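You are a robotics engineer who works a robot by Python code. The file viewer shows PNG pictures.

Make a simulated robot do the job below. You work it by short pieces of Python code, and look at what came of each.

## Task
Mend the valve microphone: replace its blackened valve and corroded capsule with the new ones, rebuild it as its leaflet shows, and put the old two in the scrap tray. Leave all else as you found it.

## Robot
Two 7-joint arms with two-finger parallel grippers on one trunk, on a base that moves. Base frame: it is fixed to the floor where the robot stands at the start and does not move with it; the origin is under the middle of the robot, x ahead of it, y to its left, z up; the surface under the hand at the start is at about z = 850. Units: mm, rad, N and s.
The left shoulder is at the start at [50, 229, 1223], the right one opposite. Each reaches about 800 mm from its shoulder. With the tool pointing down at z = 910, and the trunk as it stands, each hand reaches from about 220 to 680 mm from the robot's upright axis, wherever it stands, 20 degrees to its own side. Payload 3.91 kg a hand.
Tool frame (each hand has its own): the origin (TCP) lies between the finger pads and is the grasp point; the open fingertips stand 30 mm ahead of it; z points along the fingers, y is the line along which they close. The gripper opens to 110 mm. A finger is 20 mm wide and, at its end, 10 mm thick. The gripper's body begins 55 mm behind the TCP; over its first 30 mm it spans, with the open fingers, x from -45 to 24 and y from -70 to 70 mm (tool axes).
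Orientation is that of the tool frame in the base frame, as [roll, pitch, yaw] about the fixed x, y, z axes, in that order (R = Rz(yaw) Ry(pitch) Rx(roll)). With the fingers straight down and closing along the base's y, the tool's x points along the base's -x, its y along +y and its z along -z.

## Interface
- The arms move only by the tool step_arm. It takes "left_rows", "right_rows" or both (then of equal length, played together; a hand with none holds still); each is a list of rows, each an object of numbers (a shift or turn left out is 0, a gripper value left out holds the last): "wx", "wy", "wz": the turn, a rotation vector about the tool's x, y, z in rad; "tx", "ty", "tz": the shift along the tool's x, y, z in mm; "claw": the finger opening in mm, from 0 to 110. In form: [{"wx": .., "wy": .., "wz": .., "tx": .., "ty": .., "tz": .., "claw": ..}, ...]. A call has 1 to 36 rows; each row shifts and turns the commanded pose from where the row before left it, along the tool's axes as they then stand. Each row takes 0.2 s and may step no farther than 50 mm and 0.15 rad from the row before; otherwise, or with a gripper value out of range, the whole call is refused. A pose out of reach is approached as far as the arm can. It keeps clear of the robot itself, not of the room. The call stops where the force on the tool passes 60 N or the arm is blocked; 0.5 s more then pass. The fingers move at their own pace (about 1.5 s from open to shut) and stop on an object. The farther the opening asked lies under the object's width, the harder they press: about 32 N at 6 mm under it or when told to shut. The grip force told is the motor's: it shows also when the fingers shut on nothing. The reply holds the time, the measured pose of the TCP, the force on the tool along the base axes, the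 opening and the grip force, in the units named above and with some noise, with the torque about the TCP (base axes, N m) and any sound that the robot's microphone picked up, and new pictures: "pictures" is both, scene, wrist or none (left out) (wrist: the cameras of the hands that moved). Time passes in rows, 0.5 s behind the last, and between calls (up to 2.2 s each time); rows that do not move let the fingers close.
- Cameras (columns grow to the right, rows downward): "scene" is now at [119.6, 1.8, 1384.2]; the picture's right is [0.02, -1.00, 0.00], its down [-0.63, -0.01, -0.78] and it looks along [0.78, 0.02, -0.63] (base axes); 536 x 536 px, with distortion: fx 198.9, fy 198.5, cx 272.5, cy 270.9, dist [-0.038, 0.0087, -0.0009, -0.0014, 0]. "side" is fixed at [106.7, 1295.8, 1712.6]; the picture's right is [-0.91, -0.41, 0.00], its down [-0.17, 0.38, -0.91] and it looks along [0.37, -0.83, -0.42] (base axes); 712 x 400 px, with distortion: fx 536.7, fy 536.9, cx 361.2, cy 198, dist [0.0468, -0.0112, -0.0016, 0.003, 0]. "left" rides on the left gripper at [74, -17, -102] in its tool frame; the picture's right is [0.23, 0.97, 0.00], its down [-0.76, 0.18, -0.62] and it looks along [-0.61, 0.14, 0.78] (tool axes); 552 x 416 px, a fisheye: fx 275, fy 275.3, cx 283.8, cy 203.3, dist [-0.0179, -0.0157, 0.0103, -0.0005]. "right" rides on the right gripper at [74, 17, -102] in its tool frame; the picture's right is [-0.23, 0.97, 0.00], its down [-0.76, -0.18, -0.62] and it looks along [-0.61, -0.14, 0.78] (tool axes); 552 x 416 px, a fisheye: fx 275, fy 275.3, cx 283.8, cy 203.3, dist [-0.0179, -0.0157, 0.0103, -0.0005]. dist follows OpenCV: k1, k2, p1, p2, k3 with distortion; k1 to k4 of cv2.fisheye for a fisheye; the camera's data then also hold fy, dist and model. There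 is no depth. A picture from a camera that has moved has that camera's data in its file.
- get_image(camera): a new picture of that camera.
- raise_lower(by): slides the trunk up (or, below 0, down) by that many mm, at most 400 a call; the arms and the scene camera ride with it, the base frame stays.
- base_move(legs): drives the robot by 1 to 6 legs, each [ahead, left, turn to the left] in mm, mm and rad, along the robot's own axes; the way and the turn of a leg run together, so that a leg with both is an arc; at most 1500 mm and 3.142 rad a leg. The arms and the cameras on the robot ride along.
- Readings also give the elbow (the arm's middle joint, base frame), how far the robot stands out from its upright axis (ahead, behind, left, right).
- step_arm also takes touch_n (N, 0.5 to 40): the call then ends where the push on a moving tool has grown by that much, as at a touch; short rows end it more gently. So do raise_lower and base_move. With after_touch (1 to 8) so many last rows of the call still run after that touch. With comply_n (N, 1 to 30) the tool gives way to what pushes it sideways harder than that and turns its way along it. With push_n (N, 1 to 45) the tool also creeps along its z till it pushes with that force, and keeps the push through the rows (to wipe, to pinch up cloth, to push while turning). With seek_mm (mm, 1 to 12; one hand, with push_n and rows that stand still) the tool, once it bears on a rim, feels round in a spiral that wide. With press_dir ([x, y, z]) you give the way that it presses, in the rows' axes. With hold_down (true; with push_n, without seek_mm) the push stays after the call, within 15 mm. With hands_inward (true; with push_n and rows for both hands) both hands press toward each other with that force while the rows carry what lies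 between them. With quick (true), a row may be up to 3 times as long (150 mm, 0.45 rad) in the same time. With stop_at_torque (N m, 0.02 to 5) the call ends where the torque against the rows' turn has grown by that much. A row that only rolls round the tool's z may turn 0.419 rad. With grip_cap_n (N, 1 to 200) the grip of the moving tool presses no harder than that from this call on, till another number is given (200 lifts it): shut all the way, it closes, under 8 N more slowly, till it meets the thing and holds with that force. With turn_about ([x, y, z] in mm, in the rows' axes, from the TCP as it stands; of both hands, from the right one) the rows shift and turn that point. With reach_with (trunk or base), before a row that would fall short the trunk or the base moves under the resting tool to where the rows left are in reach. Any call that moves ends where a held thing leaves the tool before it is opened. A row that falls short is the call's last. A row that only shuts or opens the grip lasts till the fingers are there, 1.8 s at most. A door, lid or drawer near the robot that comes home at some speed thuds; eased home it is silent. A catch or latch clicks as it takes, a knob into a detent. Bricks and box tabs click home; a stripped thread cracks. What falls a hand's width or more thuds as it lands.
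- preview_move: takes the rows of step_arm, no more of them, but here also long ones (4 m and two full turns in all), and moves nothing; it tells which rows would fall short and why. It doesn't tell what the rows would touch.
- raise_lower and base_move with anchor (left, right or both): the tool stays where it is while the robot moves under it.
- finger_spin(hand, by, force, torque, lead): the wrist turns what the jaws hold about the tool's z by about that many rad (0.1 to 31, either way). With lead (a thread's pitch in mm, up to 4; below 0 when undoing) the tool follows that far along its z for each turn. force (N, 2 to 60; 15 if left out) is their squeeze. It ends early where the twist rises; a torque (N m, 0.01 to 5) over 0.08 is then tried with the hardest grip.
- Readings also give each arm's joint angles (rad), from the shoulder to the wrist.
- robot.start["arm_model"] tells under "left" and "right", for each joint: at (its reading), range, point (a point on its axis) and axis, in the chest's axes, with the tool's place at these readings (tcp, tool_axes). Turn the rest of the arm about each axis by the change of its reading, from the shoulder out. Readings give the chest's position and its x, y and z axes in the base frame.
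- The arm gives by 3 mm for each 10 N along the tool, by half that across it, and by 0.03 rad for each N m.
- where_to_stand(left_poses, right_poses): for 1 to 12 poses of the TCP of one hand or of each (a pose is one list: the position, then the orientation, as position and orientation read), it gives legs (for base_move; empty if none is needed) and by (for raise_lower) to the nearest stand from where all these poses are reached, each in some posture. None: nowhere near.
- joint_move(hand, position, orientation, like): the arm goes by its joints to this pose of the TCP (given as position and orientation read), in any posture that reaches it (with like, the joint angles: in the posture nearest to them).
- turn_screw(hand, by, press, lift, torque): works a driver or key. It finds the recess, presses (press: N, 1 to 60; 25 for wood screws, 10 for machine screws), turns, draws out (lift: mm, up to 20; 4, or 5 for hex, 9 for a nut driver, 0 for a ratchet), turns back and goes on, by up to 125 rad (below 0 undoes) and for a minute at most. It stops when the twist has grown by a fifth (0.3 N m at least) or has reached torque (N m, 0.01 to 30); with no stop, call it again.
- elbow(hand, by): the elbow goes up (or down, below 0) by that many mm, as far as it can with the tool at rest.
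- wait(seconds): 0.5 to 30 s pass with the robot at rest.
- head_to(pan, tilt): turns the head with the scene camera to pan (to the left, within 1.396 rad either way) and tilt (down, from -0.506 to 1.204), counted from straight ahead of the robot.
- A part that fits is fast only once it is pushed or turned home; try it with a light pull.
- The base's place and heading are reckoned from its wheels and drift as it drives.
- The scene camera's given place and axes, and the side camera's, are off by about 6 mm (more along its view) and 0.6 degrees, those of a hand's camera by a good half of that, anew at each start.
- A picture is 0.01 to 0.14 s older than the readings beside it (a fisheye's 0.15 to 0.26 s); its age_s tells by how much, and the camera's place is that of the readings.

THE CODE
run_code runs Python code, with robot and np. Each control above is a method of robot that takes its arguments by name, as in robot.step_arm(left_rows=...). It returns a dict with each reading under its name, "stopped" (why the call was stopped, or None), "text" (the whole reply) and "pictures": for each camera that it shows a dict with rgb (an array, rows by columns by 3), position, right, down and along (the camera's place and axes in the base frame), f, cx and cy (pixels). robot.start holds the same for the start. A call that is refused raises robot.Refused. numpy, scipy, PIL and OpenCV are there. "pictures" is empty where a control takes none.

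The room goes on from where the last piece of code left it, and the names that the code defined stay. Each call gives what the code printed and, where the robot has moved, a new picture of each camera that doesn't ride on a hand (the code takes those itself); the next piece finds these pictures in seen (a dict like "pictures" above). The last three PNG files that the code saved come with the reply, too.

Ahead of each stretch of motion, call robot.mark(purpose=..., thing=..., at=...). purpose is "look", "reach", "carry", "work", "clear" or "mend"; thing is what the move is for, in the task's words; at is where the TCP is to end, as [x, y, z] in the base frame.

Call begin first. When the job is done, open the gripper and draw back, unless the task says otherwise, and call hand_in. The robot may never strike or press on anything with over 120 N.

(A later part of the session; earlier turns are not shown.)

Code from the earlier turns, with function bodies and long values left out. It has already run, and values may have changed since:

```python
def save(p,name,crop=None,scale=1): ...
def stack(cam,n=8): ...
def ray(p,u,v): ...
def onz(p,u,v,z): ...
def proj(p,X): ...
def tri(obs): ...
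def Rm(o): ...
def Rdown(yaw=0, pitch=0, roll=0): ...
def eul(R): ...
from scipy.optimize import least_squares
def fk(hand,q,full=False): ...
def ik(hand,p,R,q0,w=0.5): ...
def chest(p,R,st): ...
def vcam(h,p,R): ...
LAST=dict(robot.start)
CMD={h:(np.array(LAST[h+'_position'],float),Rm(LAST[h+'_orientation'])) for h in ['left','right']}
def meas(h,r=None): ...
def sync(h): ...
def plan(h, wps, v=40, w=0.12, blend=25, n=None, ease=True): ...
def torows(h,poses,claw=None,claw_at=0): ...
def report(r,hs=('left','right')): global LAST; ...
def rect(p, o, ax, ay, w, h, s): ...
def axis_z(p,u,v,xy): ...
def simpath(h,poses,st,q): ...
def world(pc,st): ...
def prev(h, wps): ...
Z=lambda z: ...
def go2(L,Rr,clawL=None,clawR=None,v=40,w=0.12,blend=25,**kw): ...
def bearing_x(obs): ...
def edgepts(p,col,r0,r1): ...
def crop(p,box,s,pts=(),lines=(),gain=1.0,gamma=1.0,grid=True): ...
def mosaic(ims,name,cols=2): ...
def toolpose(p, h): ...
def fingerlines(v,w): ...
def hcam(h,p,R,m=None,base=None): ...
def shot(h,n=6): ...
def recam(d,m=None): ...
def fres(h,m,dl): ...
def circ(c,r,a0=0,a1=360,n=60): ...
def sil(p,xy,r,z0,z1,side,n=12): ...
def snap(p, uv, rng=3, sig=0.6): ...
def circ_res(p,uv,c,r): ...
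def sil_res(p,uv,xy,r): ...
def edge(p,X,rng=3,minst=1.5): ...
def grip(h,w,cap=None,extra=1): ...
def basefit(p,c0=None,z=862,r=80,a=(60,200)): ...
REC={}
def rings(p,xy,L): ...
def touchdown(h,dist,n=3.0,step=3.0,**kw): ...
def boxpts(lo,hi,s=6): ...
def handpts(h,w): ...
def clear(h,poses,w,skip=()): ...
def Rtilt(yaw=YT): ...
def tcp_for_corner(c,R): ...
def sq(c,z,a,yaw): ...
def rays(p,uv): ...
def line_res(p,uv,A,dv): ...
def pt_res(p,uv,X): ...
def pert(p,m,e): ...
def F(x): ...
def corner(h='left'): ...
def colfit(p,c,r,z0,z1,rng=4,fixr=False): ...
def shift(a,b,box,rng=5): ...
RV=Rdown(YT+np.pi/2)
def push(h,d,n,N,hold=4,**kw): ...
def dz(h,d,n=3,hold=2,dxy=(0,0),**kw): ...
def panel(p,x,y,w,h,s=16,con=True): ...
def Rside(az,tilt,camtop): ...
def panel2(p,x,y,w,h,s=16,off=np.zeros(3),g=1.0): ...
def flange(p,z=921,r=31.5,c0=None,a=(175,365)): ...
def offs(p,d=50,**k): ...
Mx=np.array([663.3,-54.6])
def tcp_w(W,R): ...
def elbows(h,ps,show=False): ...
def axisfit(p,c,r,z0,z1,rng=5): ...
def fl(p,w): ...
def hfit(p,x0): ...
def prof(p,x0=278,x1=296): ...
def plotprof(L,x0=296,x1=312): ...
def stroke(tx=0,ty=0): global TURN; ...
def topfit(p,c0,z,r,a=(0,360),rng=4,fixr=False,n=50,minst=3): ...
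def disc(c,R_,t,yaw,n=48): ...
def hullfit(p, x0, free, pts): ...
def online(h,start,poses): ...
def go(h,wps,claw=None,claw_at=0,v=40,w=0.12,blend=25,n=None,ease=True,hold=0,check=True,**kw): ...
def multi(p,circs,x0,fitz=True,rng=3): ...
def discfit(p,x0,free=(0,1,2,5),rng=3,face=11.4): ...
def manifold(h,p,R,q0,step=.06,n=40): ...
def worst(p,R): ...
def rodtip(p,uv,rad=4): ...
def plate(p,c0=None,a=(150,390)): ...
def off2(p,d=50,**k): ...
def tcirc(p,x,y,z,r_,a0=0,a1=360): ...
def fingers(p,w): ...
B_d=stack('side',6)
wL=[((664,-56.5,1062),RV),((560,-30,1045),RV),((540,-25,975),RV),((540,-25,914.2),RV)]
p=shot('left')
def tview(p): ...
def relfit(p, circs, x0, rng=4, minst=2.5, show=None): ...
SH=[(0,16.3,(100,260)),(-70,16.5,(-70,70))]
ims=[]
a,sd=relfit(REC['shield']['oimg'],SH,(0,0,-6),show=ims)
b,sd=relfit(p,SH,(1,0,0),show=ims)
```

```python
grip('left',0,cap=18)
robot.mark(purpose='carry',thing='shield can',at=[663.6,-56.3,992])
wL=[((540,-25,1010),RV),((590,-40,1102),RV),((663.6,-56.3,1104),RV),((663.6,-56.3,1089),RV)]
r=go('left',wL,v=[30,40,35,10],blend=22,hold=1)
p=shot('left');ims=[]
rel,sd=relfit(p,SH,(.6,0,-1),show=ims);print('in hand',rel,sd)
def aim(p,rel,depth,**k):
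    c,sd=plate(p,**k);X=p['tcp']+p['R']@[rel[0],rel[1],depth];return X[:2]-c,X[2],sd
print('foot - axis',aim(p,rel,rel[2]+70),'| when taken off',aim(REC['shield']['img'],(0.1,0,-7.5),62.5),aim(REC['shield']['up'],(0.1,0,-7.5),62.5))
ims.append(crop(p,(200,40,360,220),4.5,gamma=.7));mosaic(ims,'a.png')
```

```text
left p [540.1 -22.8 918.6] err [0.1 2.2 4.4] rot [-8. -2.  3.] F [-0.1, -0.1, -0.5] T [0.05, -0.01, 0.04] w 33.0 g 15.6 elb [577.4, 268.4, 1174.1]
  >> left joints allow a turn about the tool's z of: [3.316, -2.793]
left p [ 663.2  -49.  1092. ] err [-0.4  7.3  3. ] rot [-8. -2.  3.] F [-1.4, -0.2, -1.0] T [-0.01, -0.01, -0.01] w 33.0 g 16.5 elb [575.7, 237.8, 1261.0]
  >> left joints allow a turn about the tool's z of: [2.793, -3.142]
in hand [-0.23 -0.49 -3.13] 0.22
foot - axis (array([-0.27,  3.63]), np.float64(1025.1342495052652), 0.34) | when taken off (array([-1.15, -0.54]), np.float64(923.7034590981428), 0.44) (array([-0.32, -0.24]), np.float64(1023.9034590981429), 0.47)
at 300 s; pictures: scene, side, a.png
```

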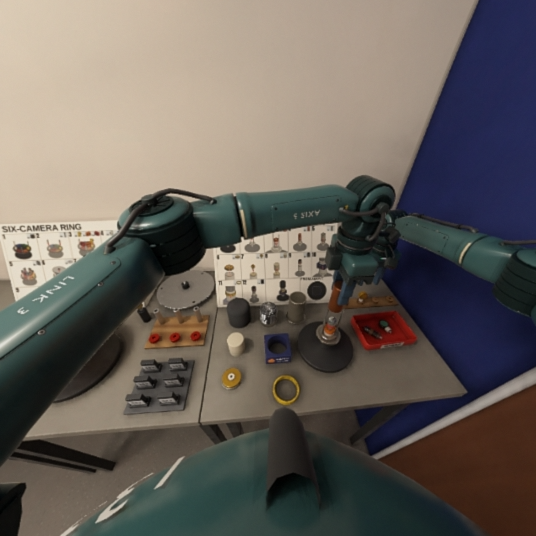

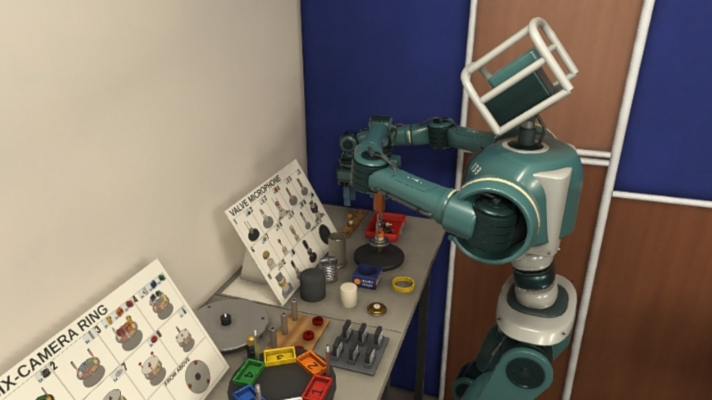

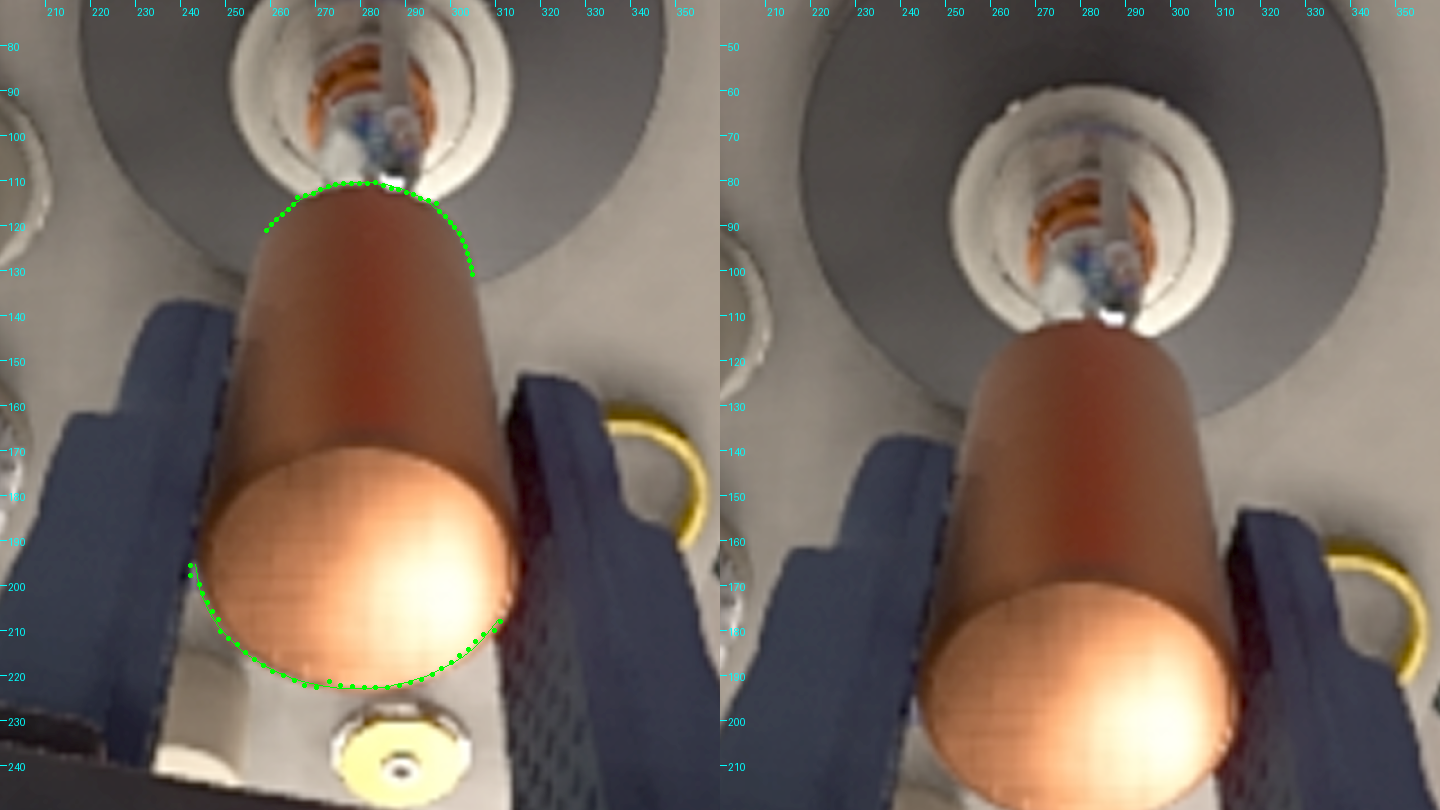

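```python
print(LAST['left_joint angles'])
go('left',[((663.7,-58.3,1084),RV)],n=3,ease=False,hold=2)
p=shot('left');print(LAST['left_joint angles']);print('foot - axis',aim(p,rel,rel[2]+70))
crop(p,(240,50,330,140),9,gamma=.7).save('a.png')
```

```text
[1.682, -0.197, -1.529, 1.129, -1.48, 1.627, -0.138]
left p [ 662.5  -54.3 1088.3] err [-1.2  4.   4.3] rot [-8. -2.  3.] F [-0.4, 0.1, -1.0] T [0.04, -0.01, 0.01] w 33.0 g 15.9 elb [569.3, 231.3, 1258.6]
  >> left joints allow a turn about the tool's z of: [2.793, -3.142]
[1.676, -0.213, -1.536, 1.11, -1.485, 1.618, -0.141]
foot - axis (array([ 0.08, -1.24]), np.float64(1021.4342495052651), 0.42)
at 301 s; pictures: scene, side, a.png
```

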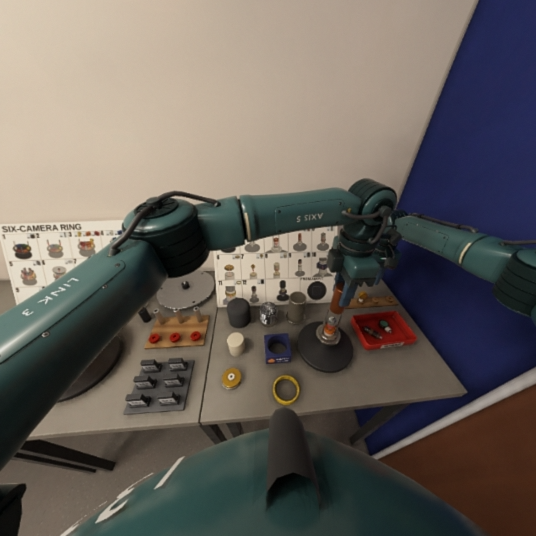

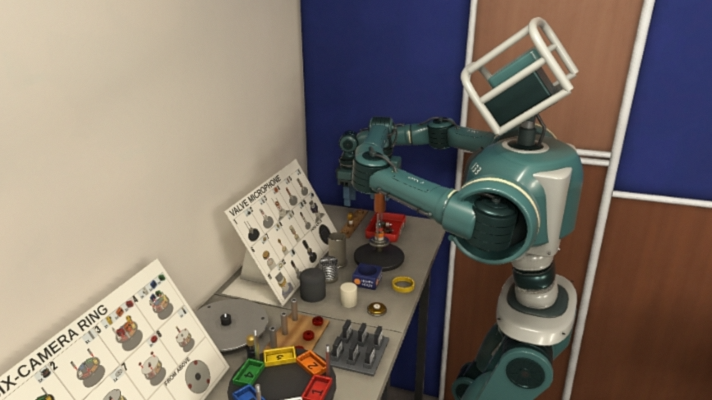

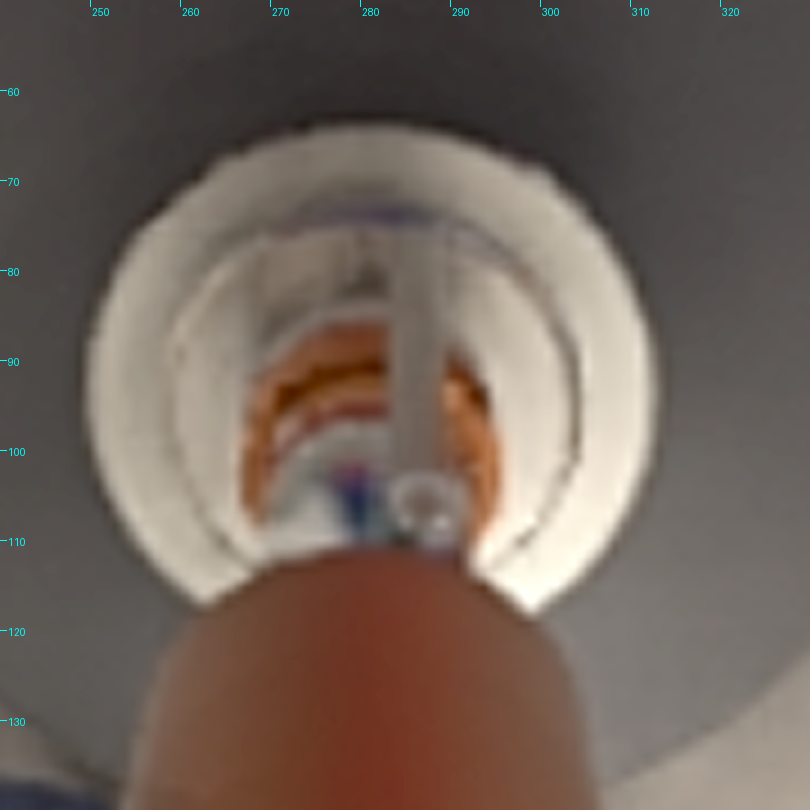

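```python
r=go('left',[((663.6,-57.2,1083),RV),((663.6,-57.2,1020),RV)],n=16,ease=False,touch_n=3,blend=.1)
p=shot('left');print('foot - axis',aim(p,rel,rel[2]+70))
crop(p,(230,60,335,165),8,gamma=.7).save('a.png')
```

```text
left p [ 663.5  -52.4 1023.7] err [-0.1  4.8  3.7] rot [-8. -0.  3.] F [-0.5, -0.1, 0.1] T [-0.05, 0.02, 0.0] w 33.0 g 15.5 elb [573.5, 237.1, 1227.6]
  >> left joints allow a turn about the tool's z of: [2.793, -3.142]
foot - axis (array([0.55, 1.09]), np.float64(956.8330966364489), 0.22)
at 304 s; pictures: scene, side, a.png
```

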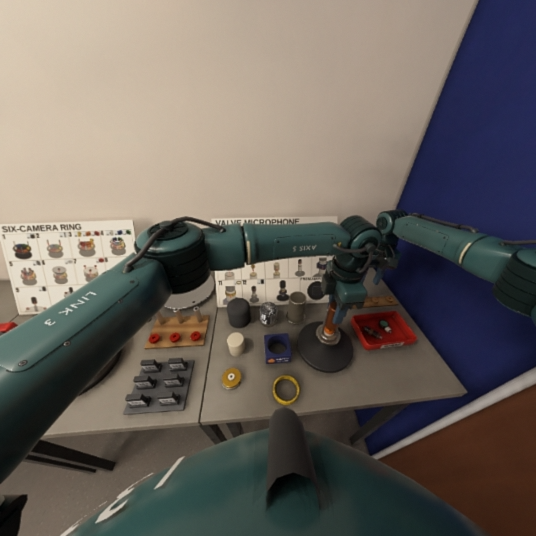

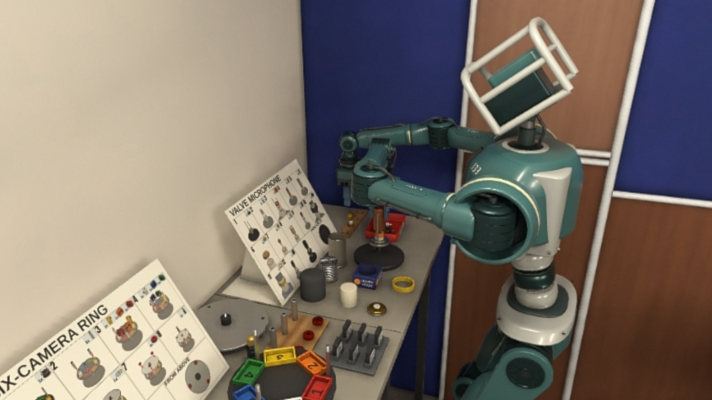

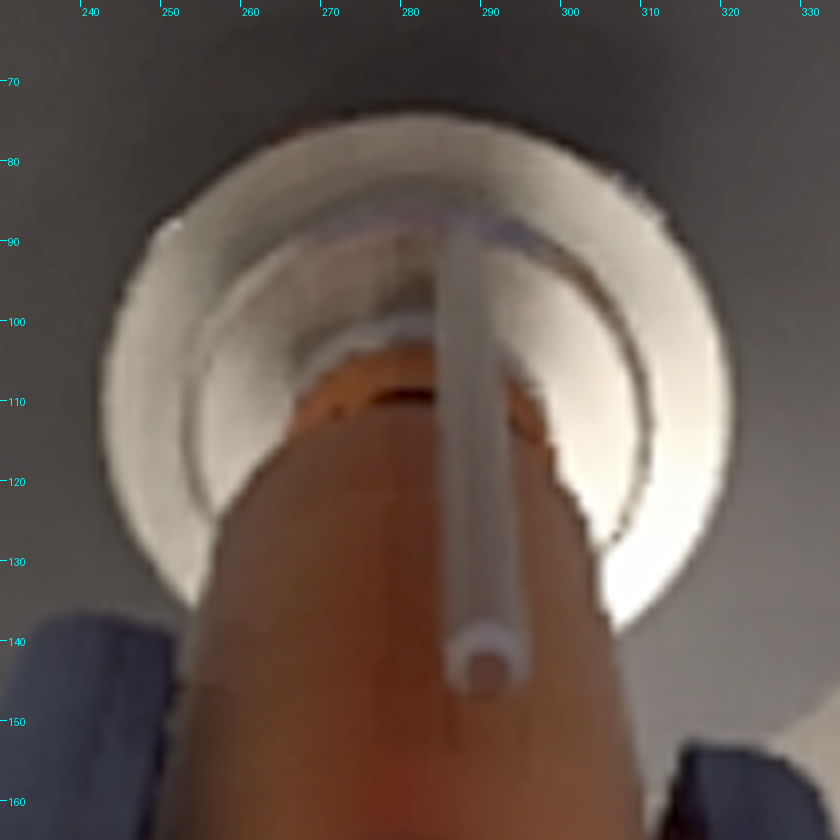

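```python
r=go('left',[((662.9,-57.9,1018),RV),((662.9,-57.9,982),RV)],n=14,ease=False,touch_n=3,blend=.1)
p=shot('left');print('foot - axis',aim(p,rel,rel[2]+70))
B_d=stack('side',6)
mosaic([crop(p,(200,60,360,240),4.5,gamma=.7),crop(REC['shield']['img'],(200,60,360,240),4.5,gamma=.7)],'a.png');crop(B_d,(345,200,415,275),11).save('b.png')
```

```text
STOPPED: stopped in row 14 (left hand): the force on the tool changed by as much as was asked; the commanded pose now lies on the row's line, as far along as the tool got
left p [662.2 -54.3 989.9] err [-0.7  3.6  0. ] rot [-8. -2.  3.] F [-0.5, -0.4, 0.0] T [0.03, 0.0, 0.02] w 33.0 g 15.5 elb [571.5, 234.2, 1207.5]
  >> left joints allow a turn about the tool's z of: [2.793, -3.142] | stopped in row 14 (left hand): the force on the tool changed by as much as was asked; the commanded pose now lies on the row's line, as far along as the tool got
foot - axis (array([-0.47,  0.59]), np.float64(923.0342495052652), 0.36)
at 308 s; pictures: scene, side, a.png, b.png
```

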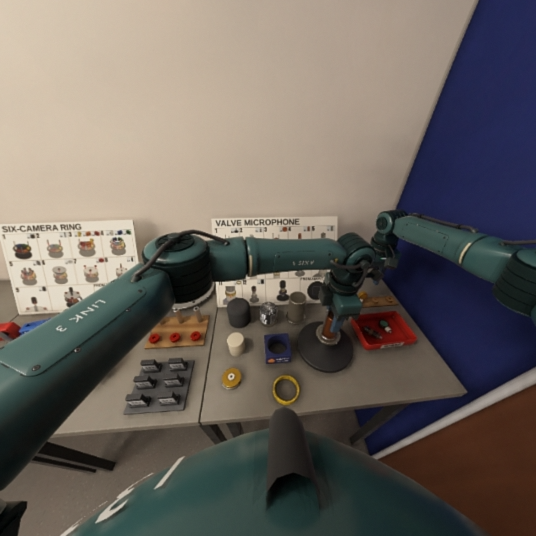

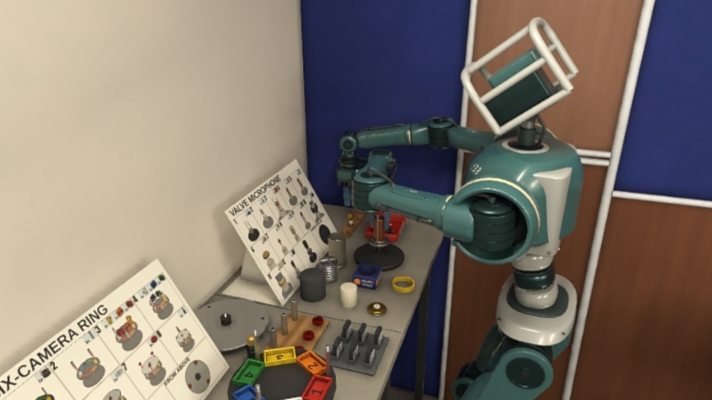

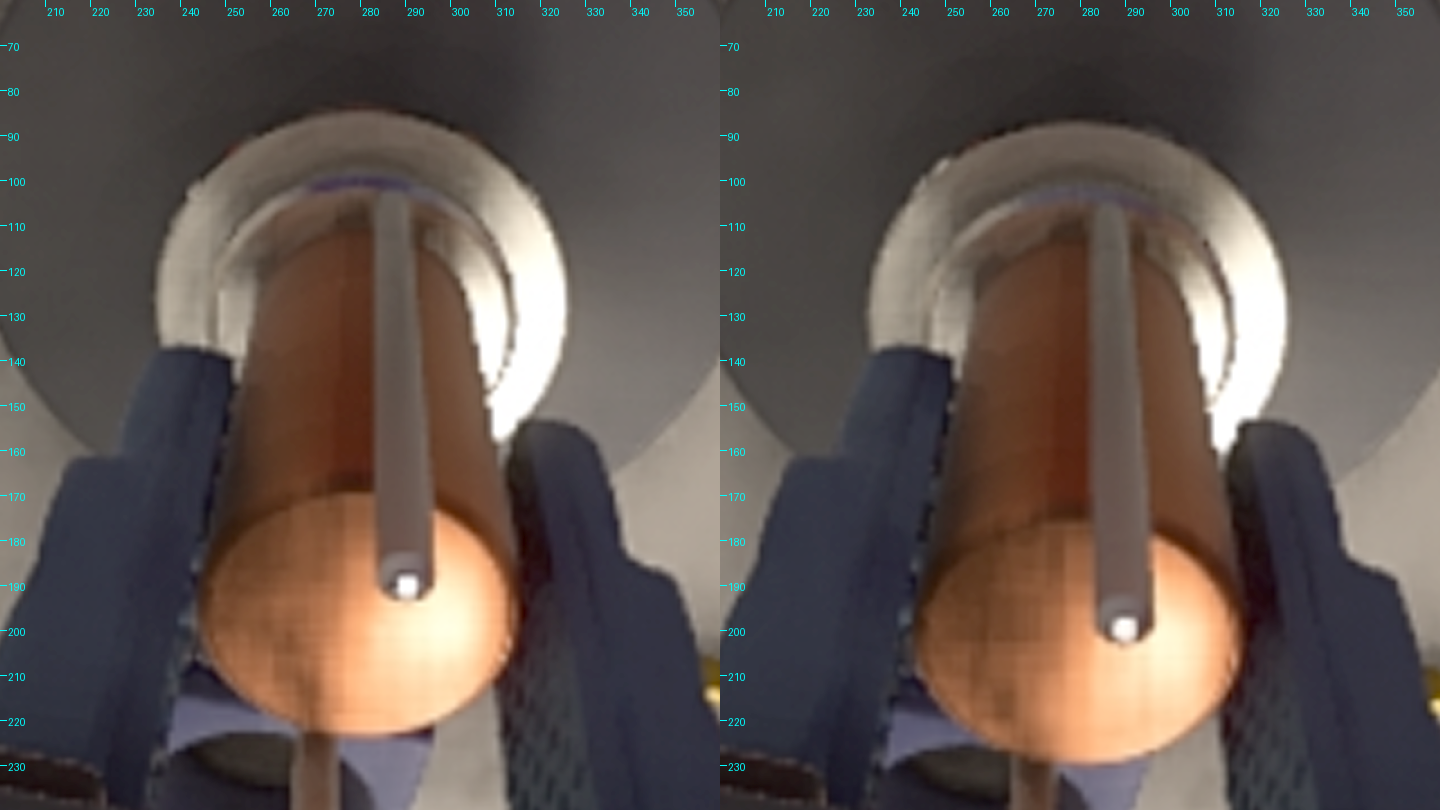

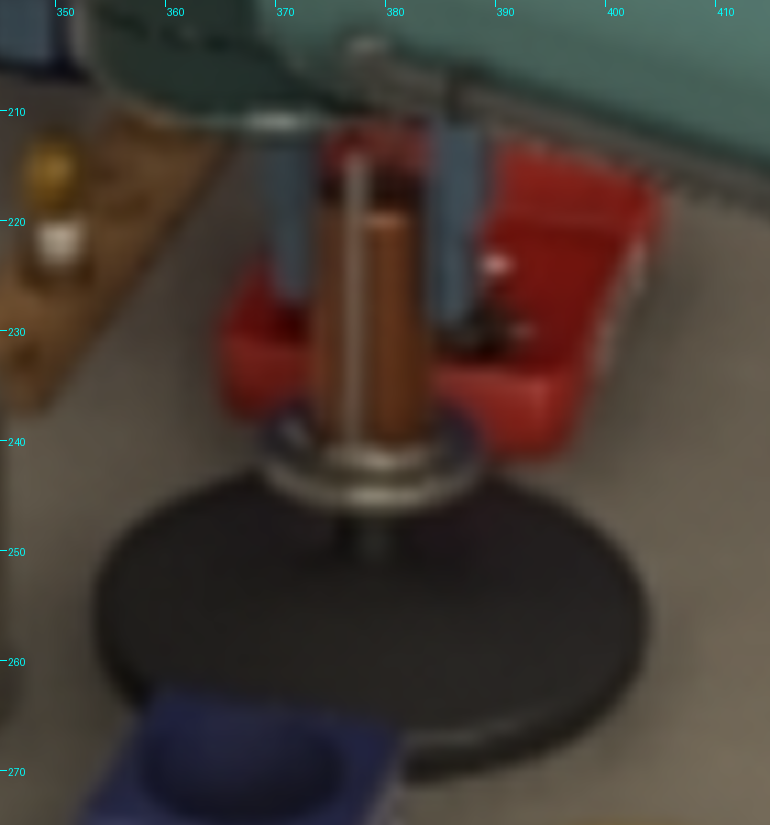

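```python
robot.mark(purpose='clear',thing='shield can',at=[663,-55,1062])
grip('left',48,extra=0)
REC['shield']['done']=shot('left')
CMD['left']=(CMD['left'][0]+[0,2.6,0],RV)
c=CMD['left'][0].copy()
robot.mark(purpose='reach',thing='body tube',at=[770,22,938])
wL=[(c*[1,1,0]+Z(1064),RV),((750,10,1055),RV),((770,21.6,1000),RV),((770,21.6,938),RV)]
ps=plan('left',wL,v=[28,40,40,20],blend=18);print(len(ps),clear('left',ps[4:],66,skip=('tube',)))
r=go('left',wL,v=[28,40,40,20],blend=18,hold=1,claw=68,claw_at=3)
p=shot('left');ims=[]
TB=[(0,27,(110,250)),(0,24.3,(110,250)),(-91,31.5,(-75,75))]
a,sd=relfit(REC['tube']['oimg'],TB,(0,0,-8),show=ims);print(a,sd)
b,sd=relfit(p,TB,(0,0,-8),show=ims,rng=5);print(b,sd)
print('mic',relfit(REC['tube']['img'],TB,(0,0,-8)),relfit(REC['tube']['up'],TB,(0,0,-8)))
mosaic(ims,'a.png')
```

```text
left p [662.2 -54.3 989.9] err [-0.7  3.6  0. ] rot [-8. -0.  3.] F [0.7, 0.4, 0.7] T [0.01, 0.0, 0.03] w 48.4 g 0.1 elb [571.5, 234.2, 1207.5]
  >> left joints allow a turn about the tool's z of: [2.793, -3.142]
12 {('fing', 'column'): 13.6}
left p [769.9  20.4 936.8] err [-0.1 -1.2 -1.2] rot [-8. -3.  3.] F [1.1, -0.2, 0.5] T [-0.01, 0.0, -0.01] w 68.1 g 0.1 elb [575.0, 242.8, 1179.0]
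  >> left joints allow a turn about the tool's z of: [2.443, -3.491]
[-1.44  0.01 -6.94] 0.22
[-3.08 -0.43 -3.2 ] 0.25
mic (array([-1.26, -0.08, -6.44]), 0.31) (array([-0.29, -0.4 , -7.29]), 0.24)
at 311 s; pictures: scene, side, a.png
```

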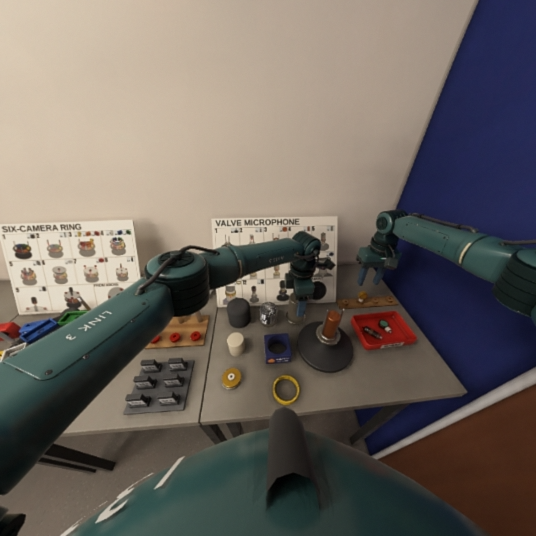

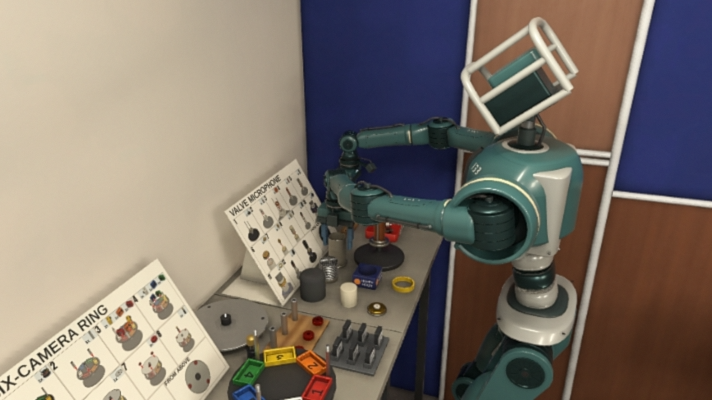

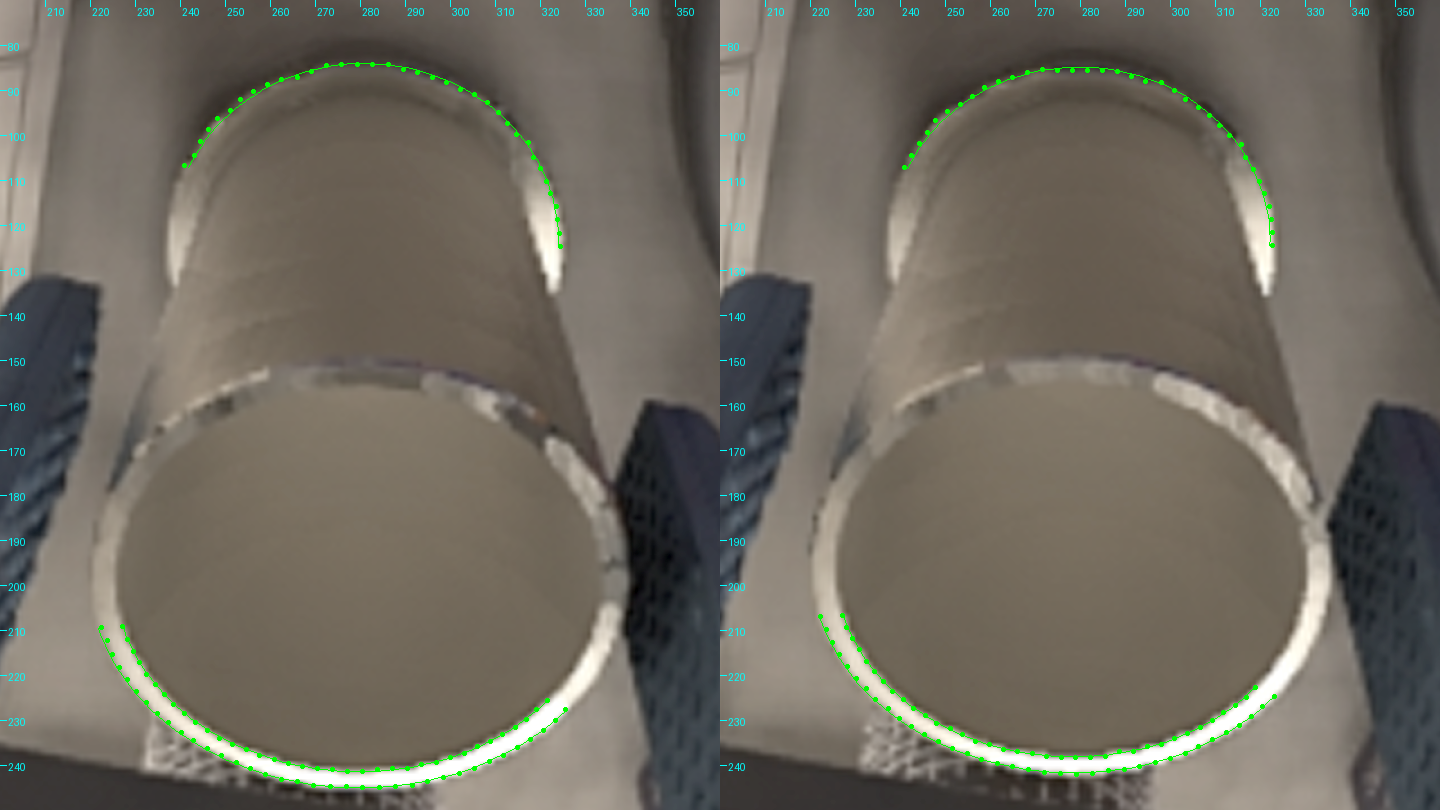

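```python
def closeon(h,t,cap,w0=None):
    R=CMD[h][1];d=dict(tx=float(t[0]),ty=float(t[1]),tz=float(t[2]))
    if w0: d['claw']=w0
    r=robot.step_arm(**{h+'_rows':[d,dict(claw=0),dict()]},grip_cap_n=cap);CMD[h]=(CMD[h][0]+R@np.array(t,float),R);report(r,[h]);return r
closeon('left',(-1.7,-.3,2),28,60)
robot.mark(purpose='carry',thing='body tube',at=[663.4,-55,1004])
wL=[((770,23,1060),RV),((745,5,1122),RV),((663.3,-55,1124),RV),((663.3,-55,1110),RV)]
r=go('left',wL,v=[32,35,30,8],blend=20,hold=2)
p=shot('left');ims=[]
rel,sd=relfit(p,TB,(-1,0,-6),show=ims);print('in hand',rel,sd)
ref=relfit(REC['tube']['up'],TB,(0,0,-8))[0]
print('foot - axis',aim(p,rel,rel[2]+95,a=(190,350)),'| when taken off',aim(REC['tube']['up'],ref,ref[2]+95,a=(190,350)))
ims.append(crop(REC['tube']['up'],(200,40,360,220),4.5,gamma=.7));ims[0]=crop(p,(200,40,360,220),4.5,gamma=.7);mosaic(ims,'a.png')
```

```text
left p [770.   23.2 936.2] err [-0.13 -0.12  0.2 ] rot [-8. -2.  2.] F [0.5, 0.5, 0.3] T [0.0, 0.03, -0.02] w 53.6 g 25.3 elb [571.3, 246.0, 1175.9]
  >> left joints allow a turn about the tool's z of: [2.443, -3.491]
left p [ 661.6  -54.9 1109.3] err [-1.7  0.1 -0.7] rot [-4. -1.  2.] F [-0.3, 0.2, -1.9] T [-0.02, 0.0, -0.02] w 53.5 g 25.4 elb [571.1, 230.7, 1269.6]
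  >> left joints allow a turn about the tool's z of: [2.793, -3.142]
in hand [-0.61 -0.32 -8.23] 0.26
foot - axis (array([-0.94, -0.78]), np.float64(1022.528084197201), 0.31) | when taken off (array([-0.03, -0.3 ]), np.float64(1025.0855363205706), 0.27)
at 315 s; pictures: scene, side, a.png
```

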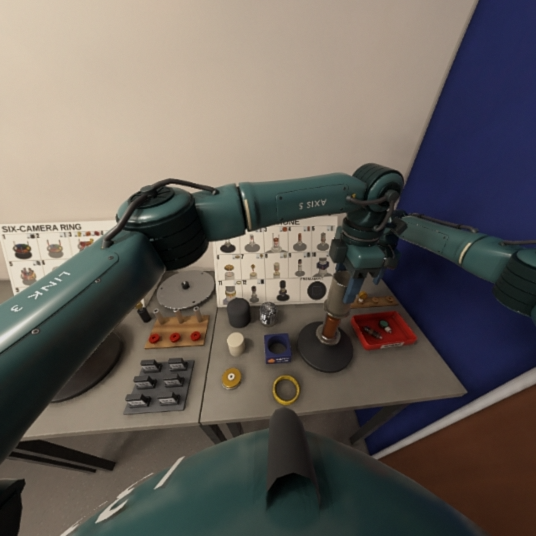

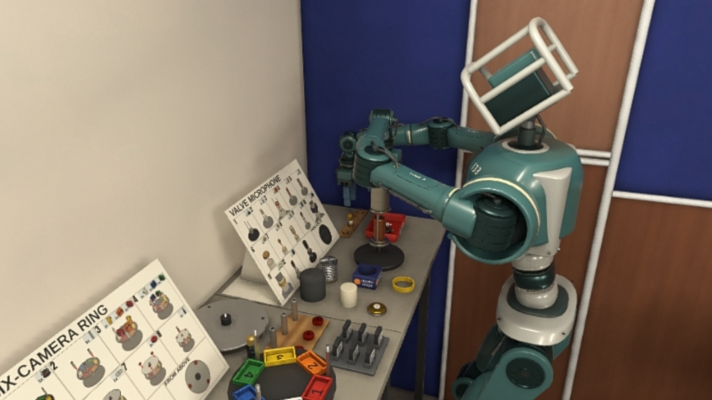

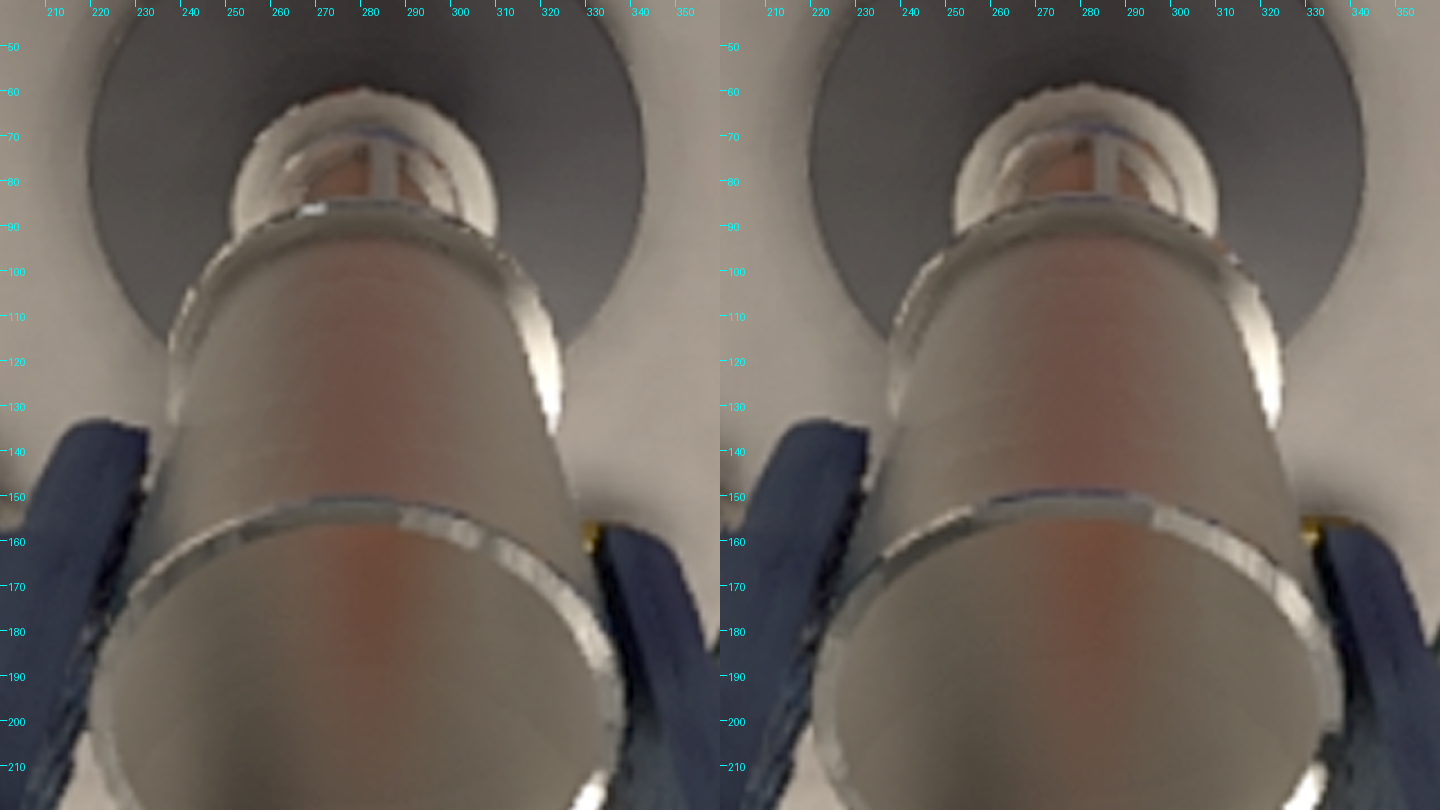

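```python
r=go('left',[((663.9,-54.8,1107),RV),((663.9,-54.8,1017),RV)],n=19,ease=False,touch_n=4,blend=.1)
p=shot('left')
print('base',topfit(p,Mx,862,80,a=(170,370),fixr=True)[:2],p['tcp'])
mosaic([crop(p,(190,30,370,210),4.5,gamma=.7),crop(REC['tube']['img'],(190,30,370,210),4.5,gamma=.7)],'a.png')
def aimb(p,rel,depth):
    x,sd,e=topfit(p,Mx,862,80.3,a=(175,365),fixr=True,n=70,minst=1.5);X=p['tcp']+p['R']@[rel[0],rel[1],depth];return X[:2]-x[:2],sd
print(aimb(p,rel,87),'ref seated',aimb(REC['tube']['img'],ref,87),'ref up',aimb(REC['tube']['up'],ref,87))
print(aim(p,rel,87,a=(215,325)))
```

```text
left p [ 663.1  -54.4 1017.5] err [-0.8  0.4  0.5] rot [-7. -2.  2.] F [0.0, 0.4, -0.7] T [0.02, 0.02, -0.02] w 53.5 g 25.6 elb [574.1, 232.2, 1225.7]
  >> left joints allow a turn about the tool's z of: [2.793, -3.142]
base (array([663.96, -56.47,  80.  ]), 1.03) [ 663.1  -54.4 1017.5]
(array([-0.76,  1.75]), 1.02) ref seated (array([0.14, 0.39]), 1.02) ref up (array([-1.06,  1.26]), 1.17)
(array([0.1 , 0.66]), np.float64(930.4984575901499), 0.45)
at 319 s; pictures: scene, side, a.png
```

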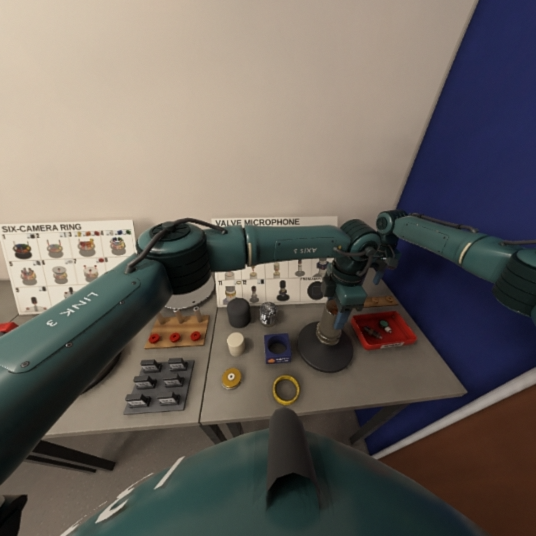

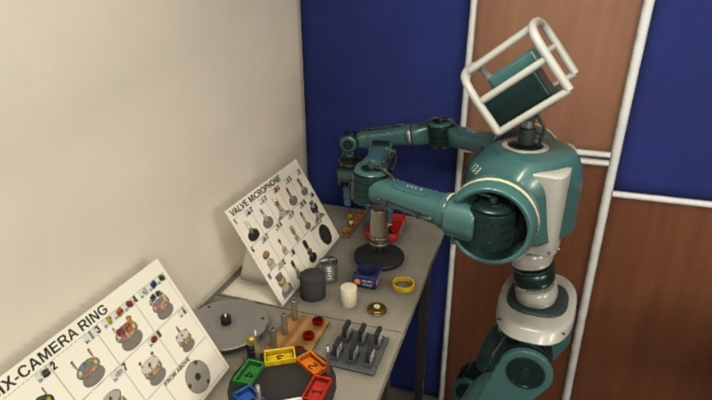

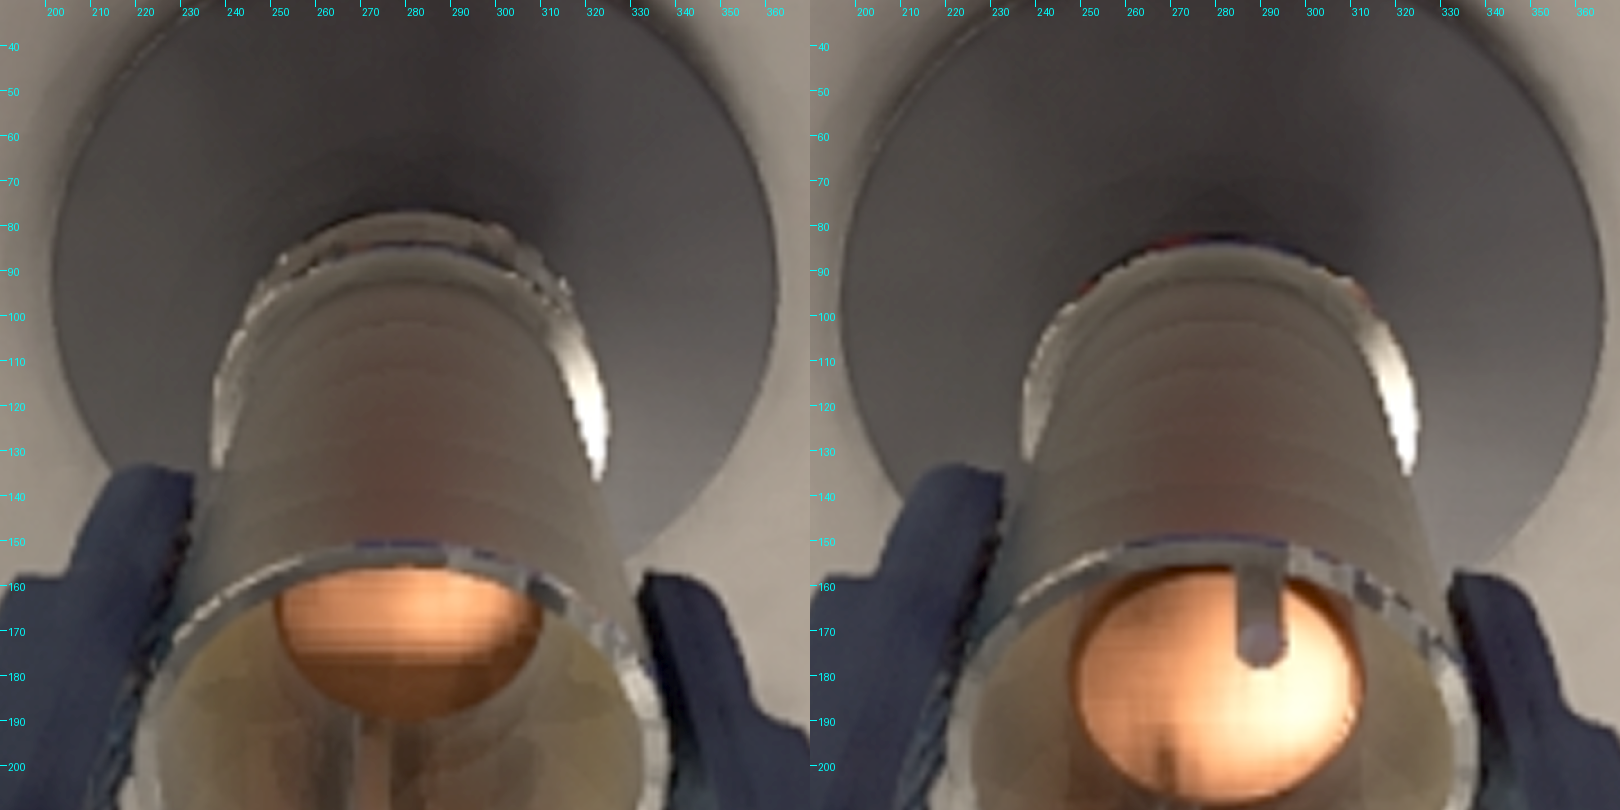

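```python
r=go('left',[((664.0,-55.5,1015),RV),((664.0,-55.5,996),RV)],n=9,ease=False,touch_n=4,blend=.1)
p=shot('left');B_d=stack('side',6)
print(aimb(p,rel,87),relfit(p,TB,(-1,0,-7)))
mosaic([crop(p,(190,50,370,250),4.5,gamma=.7),crop(REC['tube']['img'],(190,50,370,250),4.5,gamma=.7)],'a.png');crop(B_d,(345,200,415,275),11).save('b.png')
```

```text
STOPPED: stopped in row 9 (left hand): the force on the tool changed by as much as was asked; the commanded pose now lies on the row's line, as far along as the tool got
left p [ 663.2  -55.7 1002.8] err [-0.8 -0.2  0. ] rot [-7. -2.  2.] F [0.4, -0.7, -1.5] T [0.03, -0.02, 0.02] w 53.5 g 25.3 elb [571.6, 233.0, 1217.6]
  >> left joints allow a turn about the tool's z of: [2.793, -3.142] | stopped in row 9 (left hand): the force on the tool changed by as much as was asked; the commanded pose now lies on the row's line, as far along as the tool got
(array([0.58, 0.91]), 1.02) (array([-1.45, -0.14, -7.52]), 0.31)
at 322 s; pictures: scene, side, a.png, b.png
```

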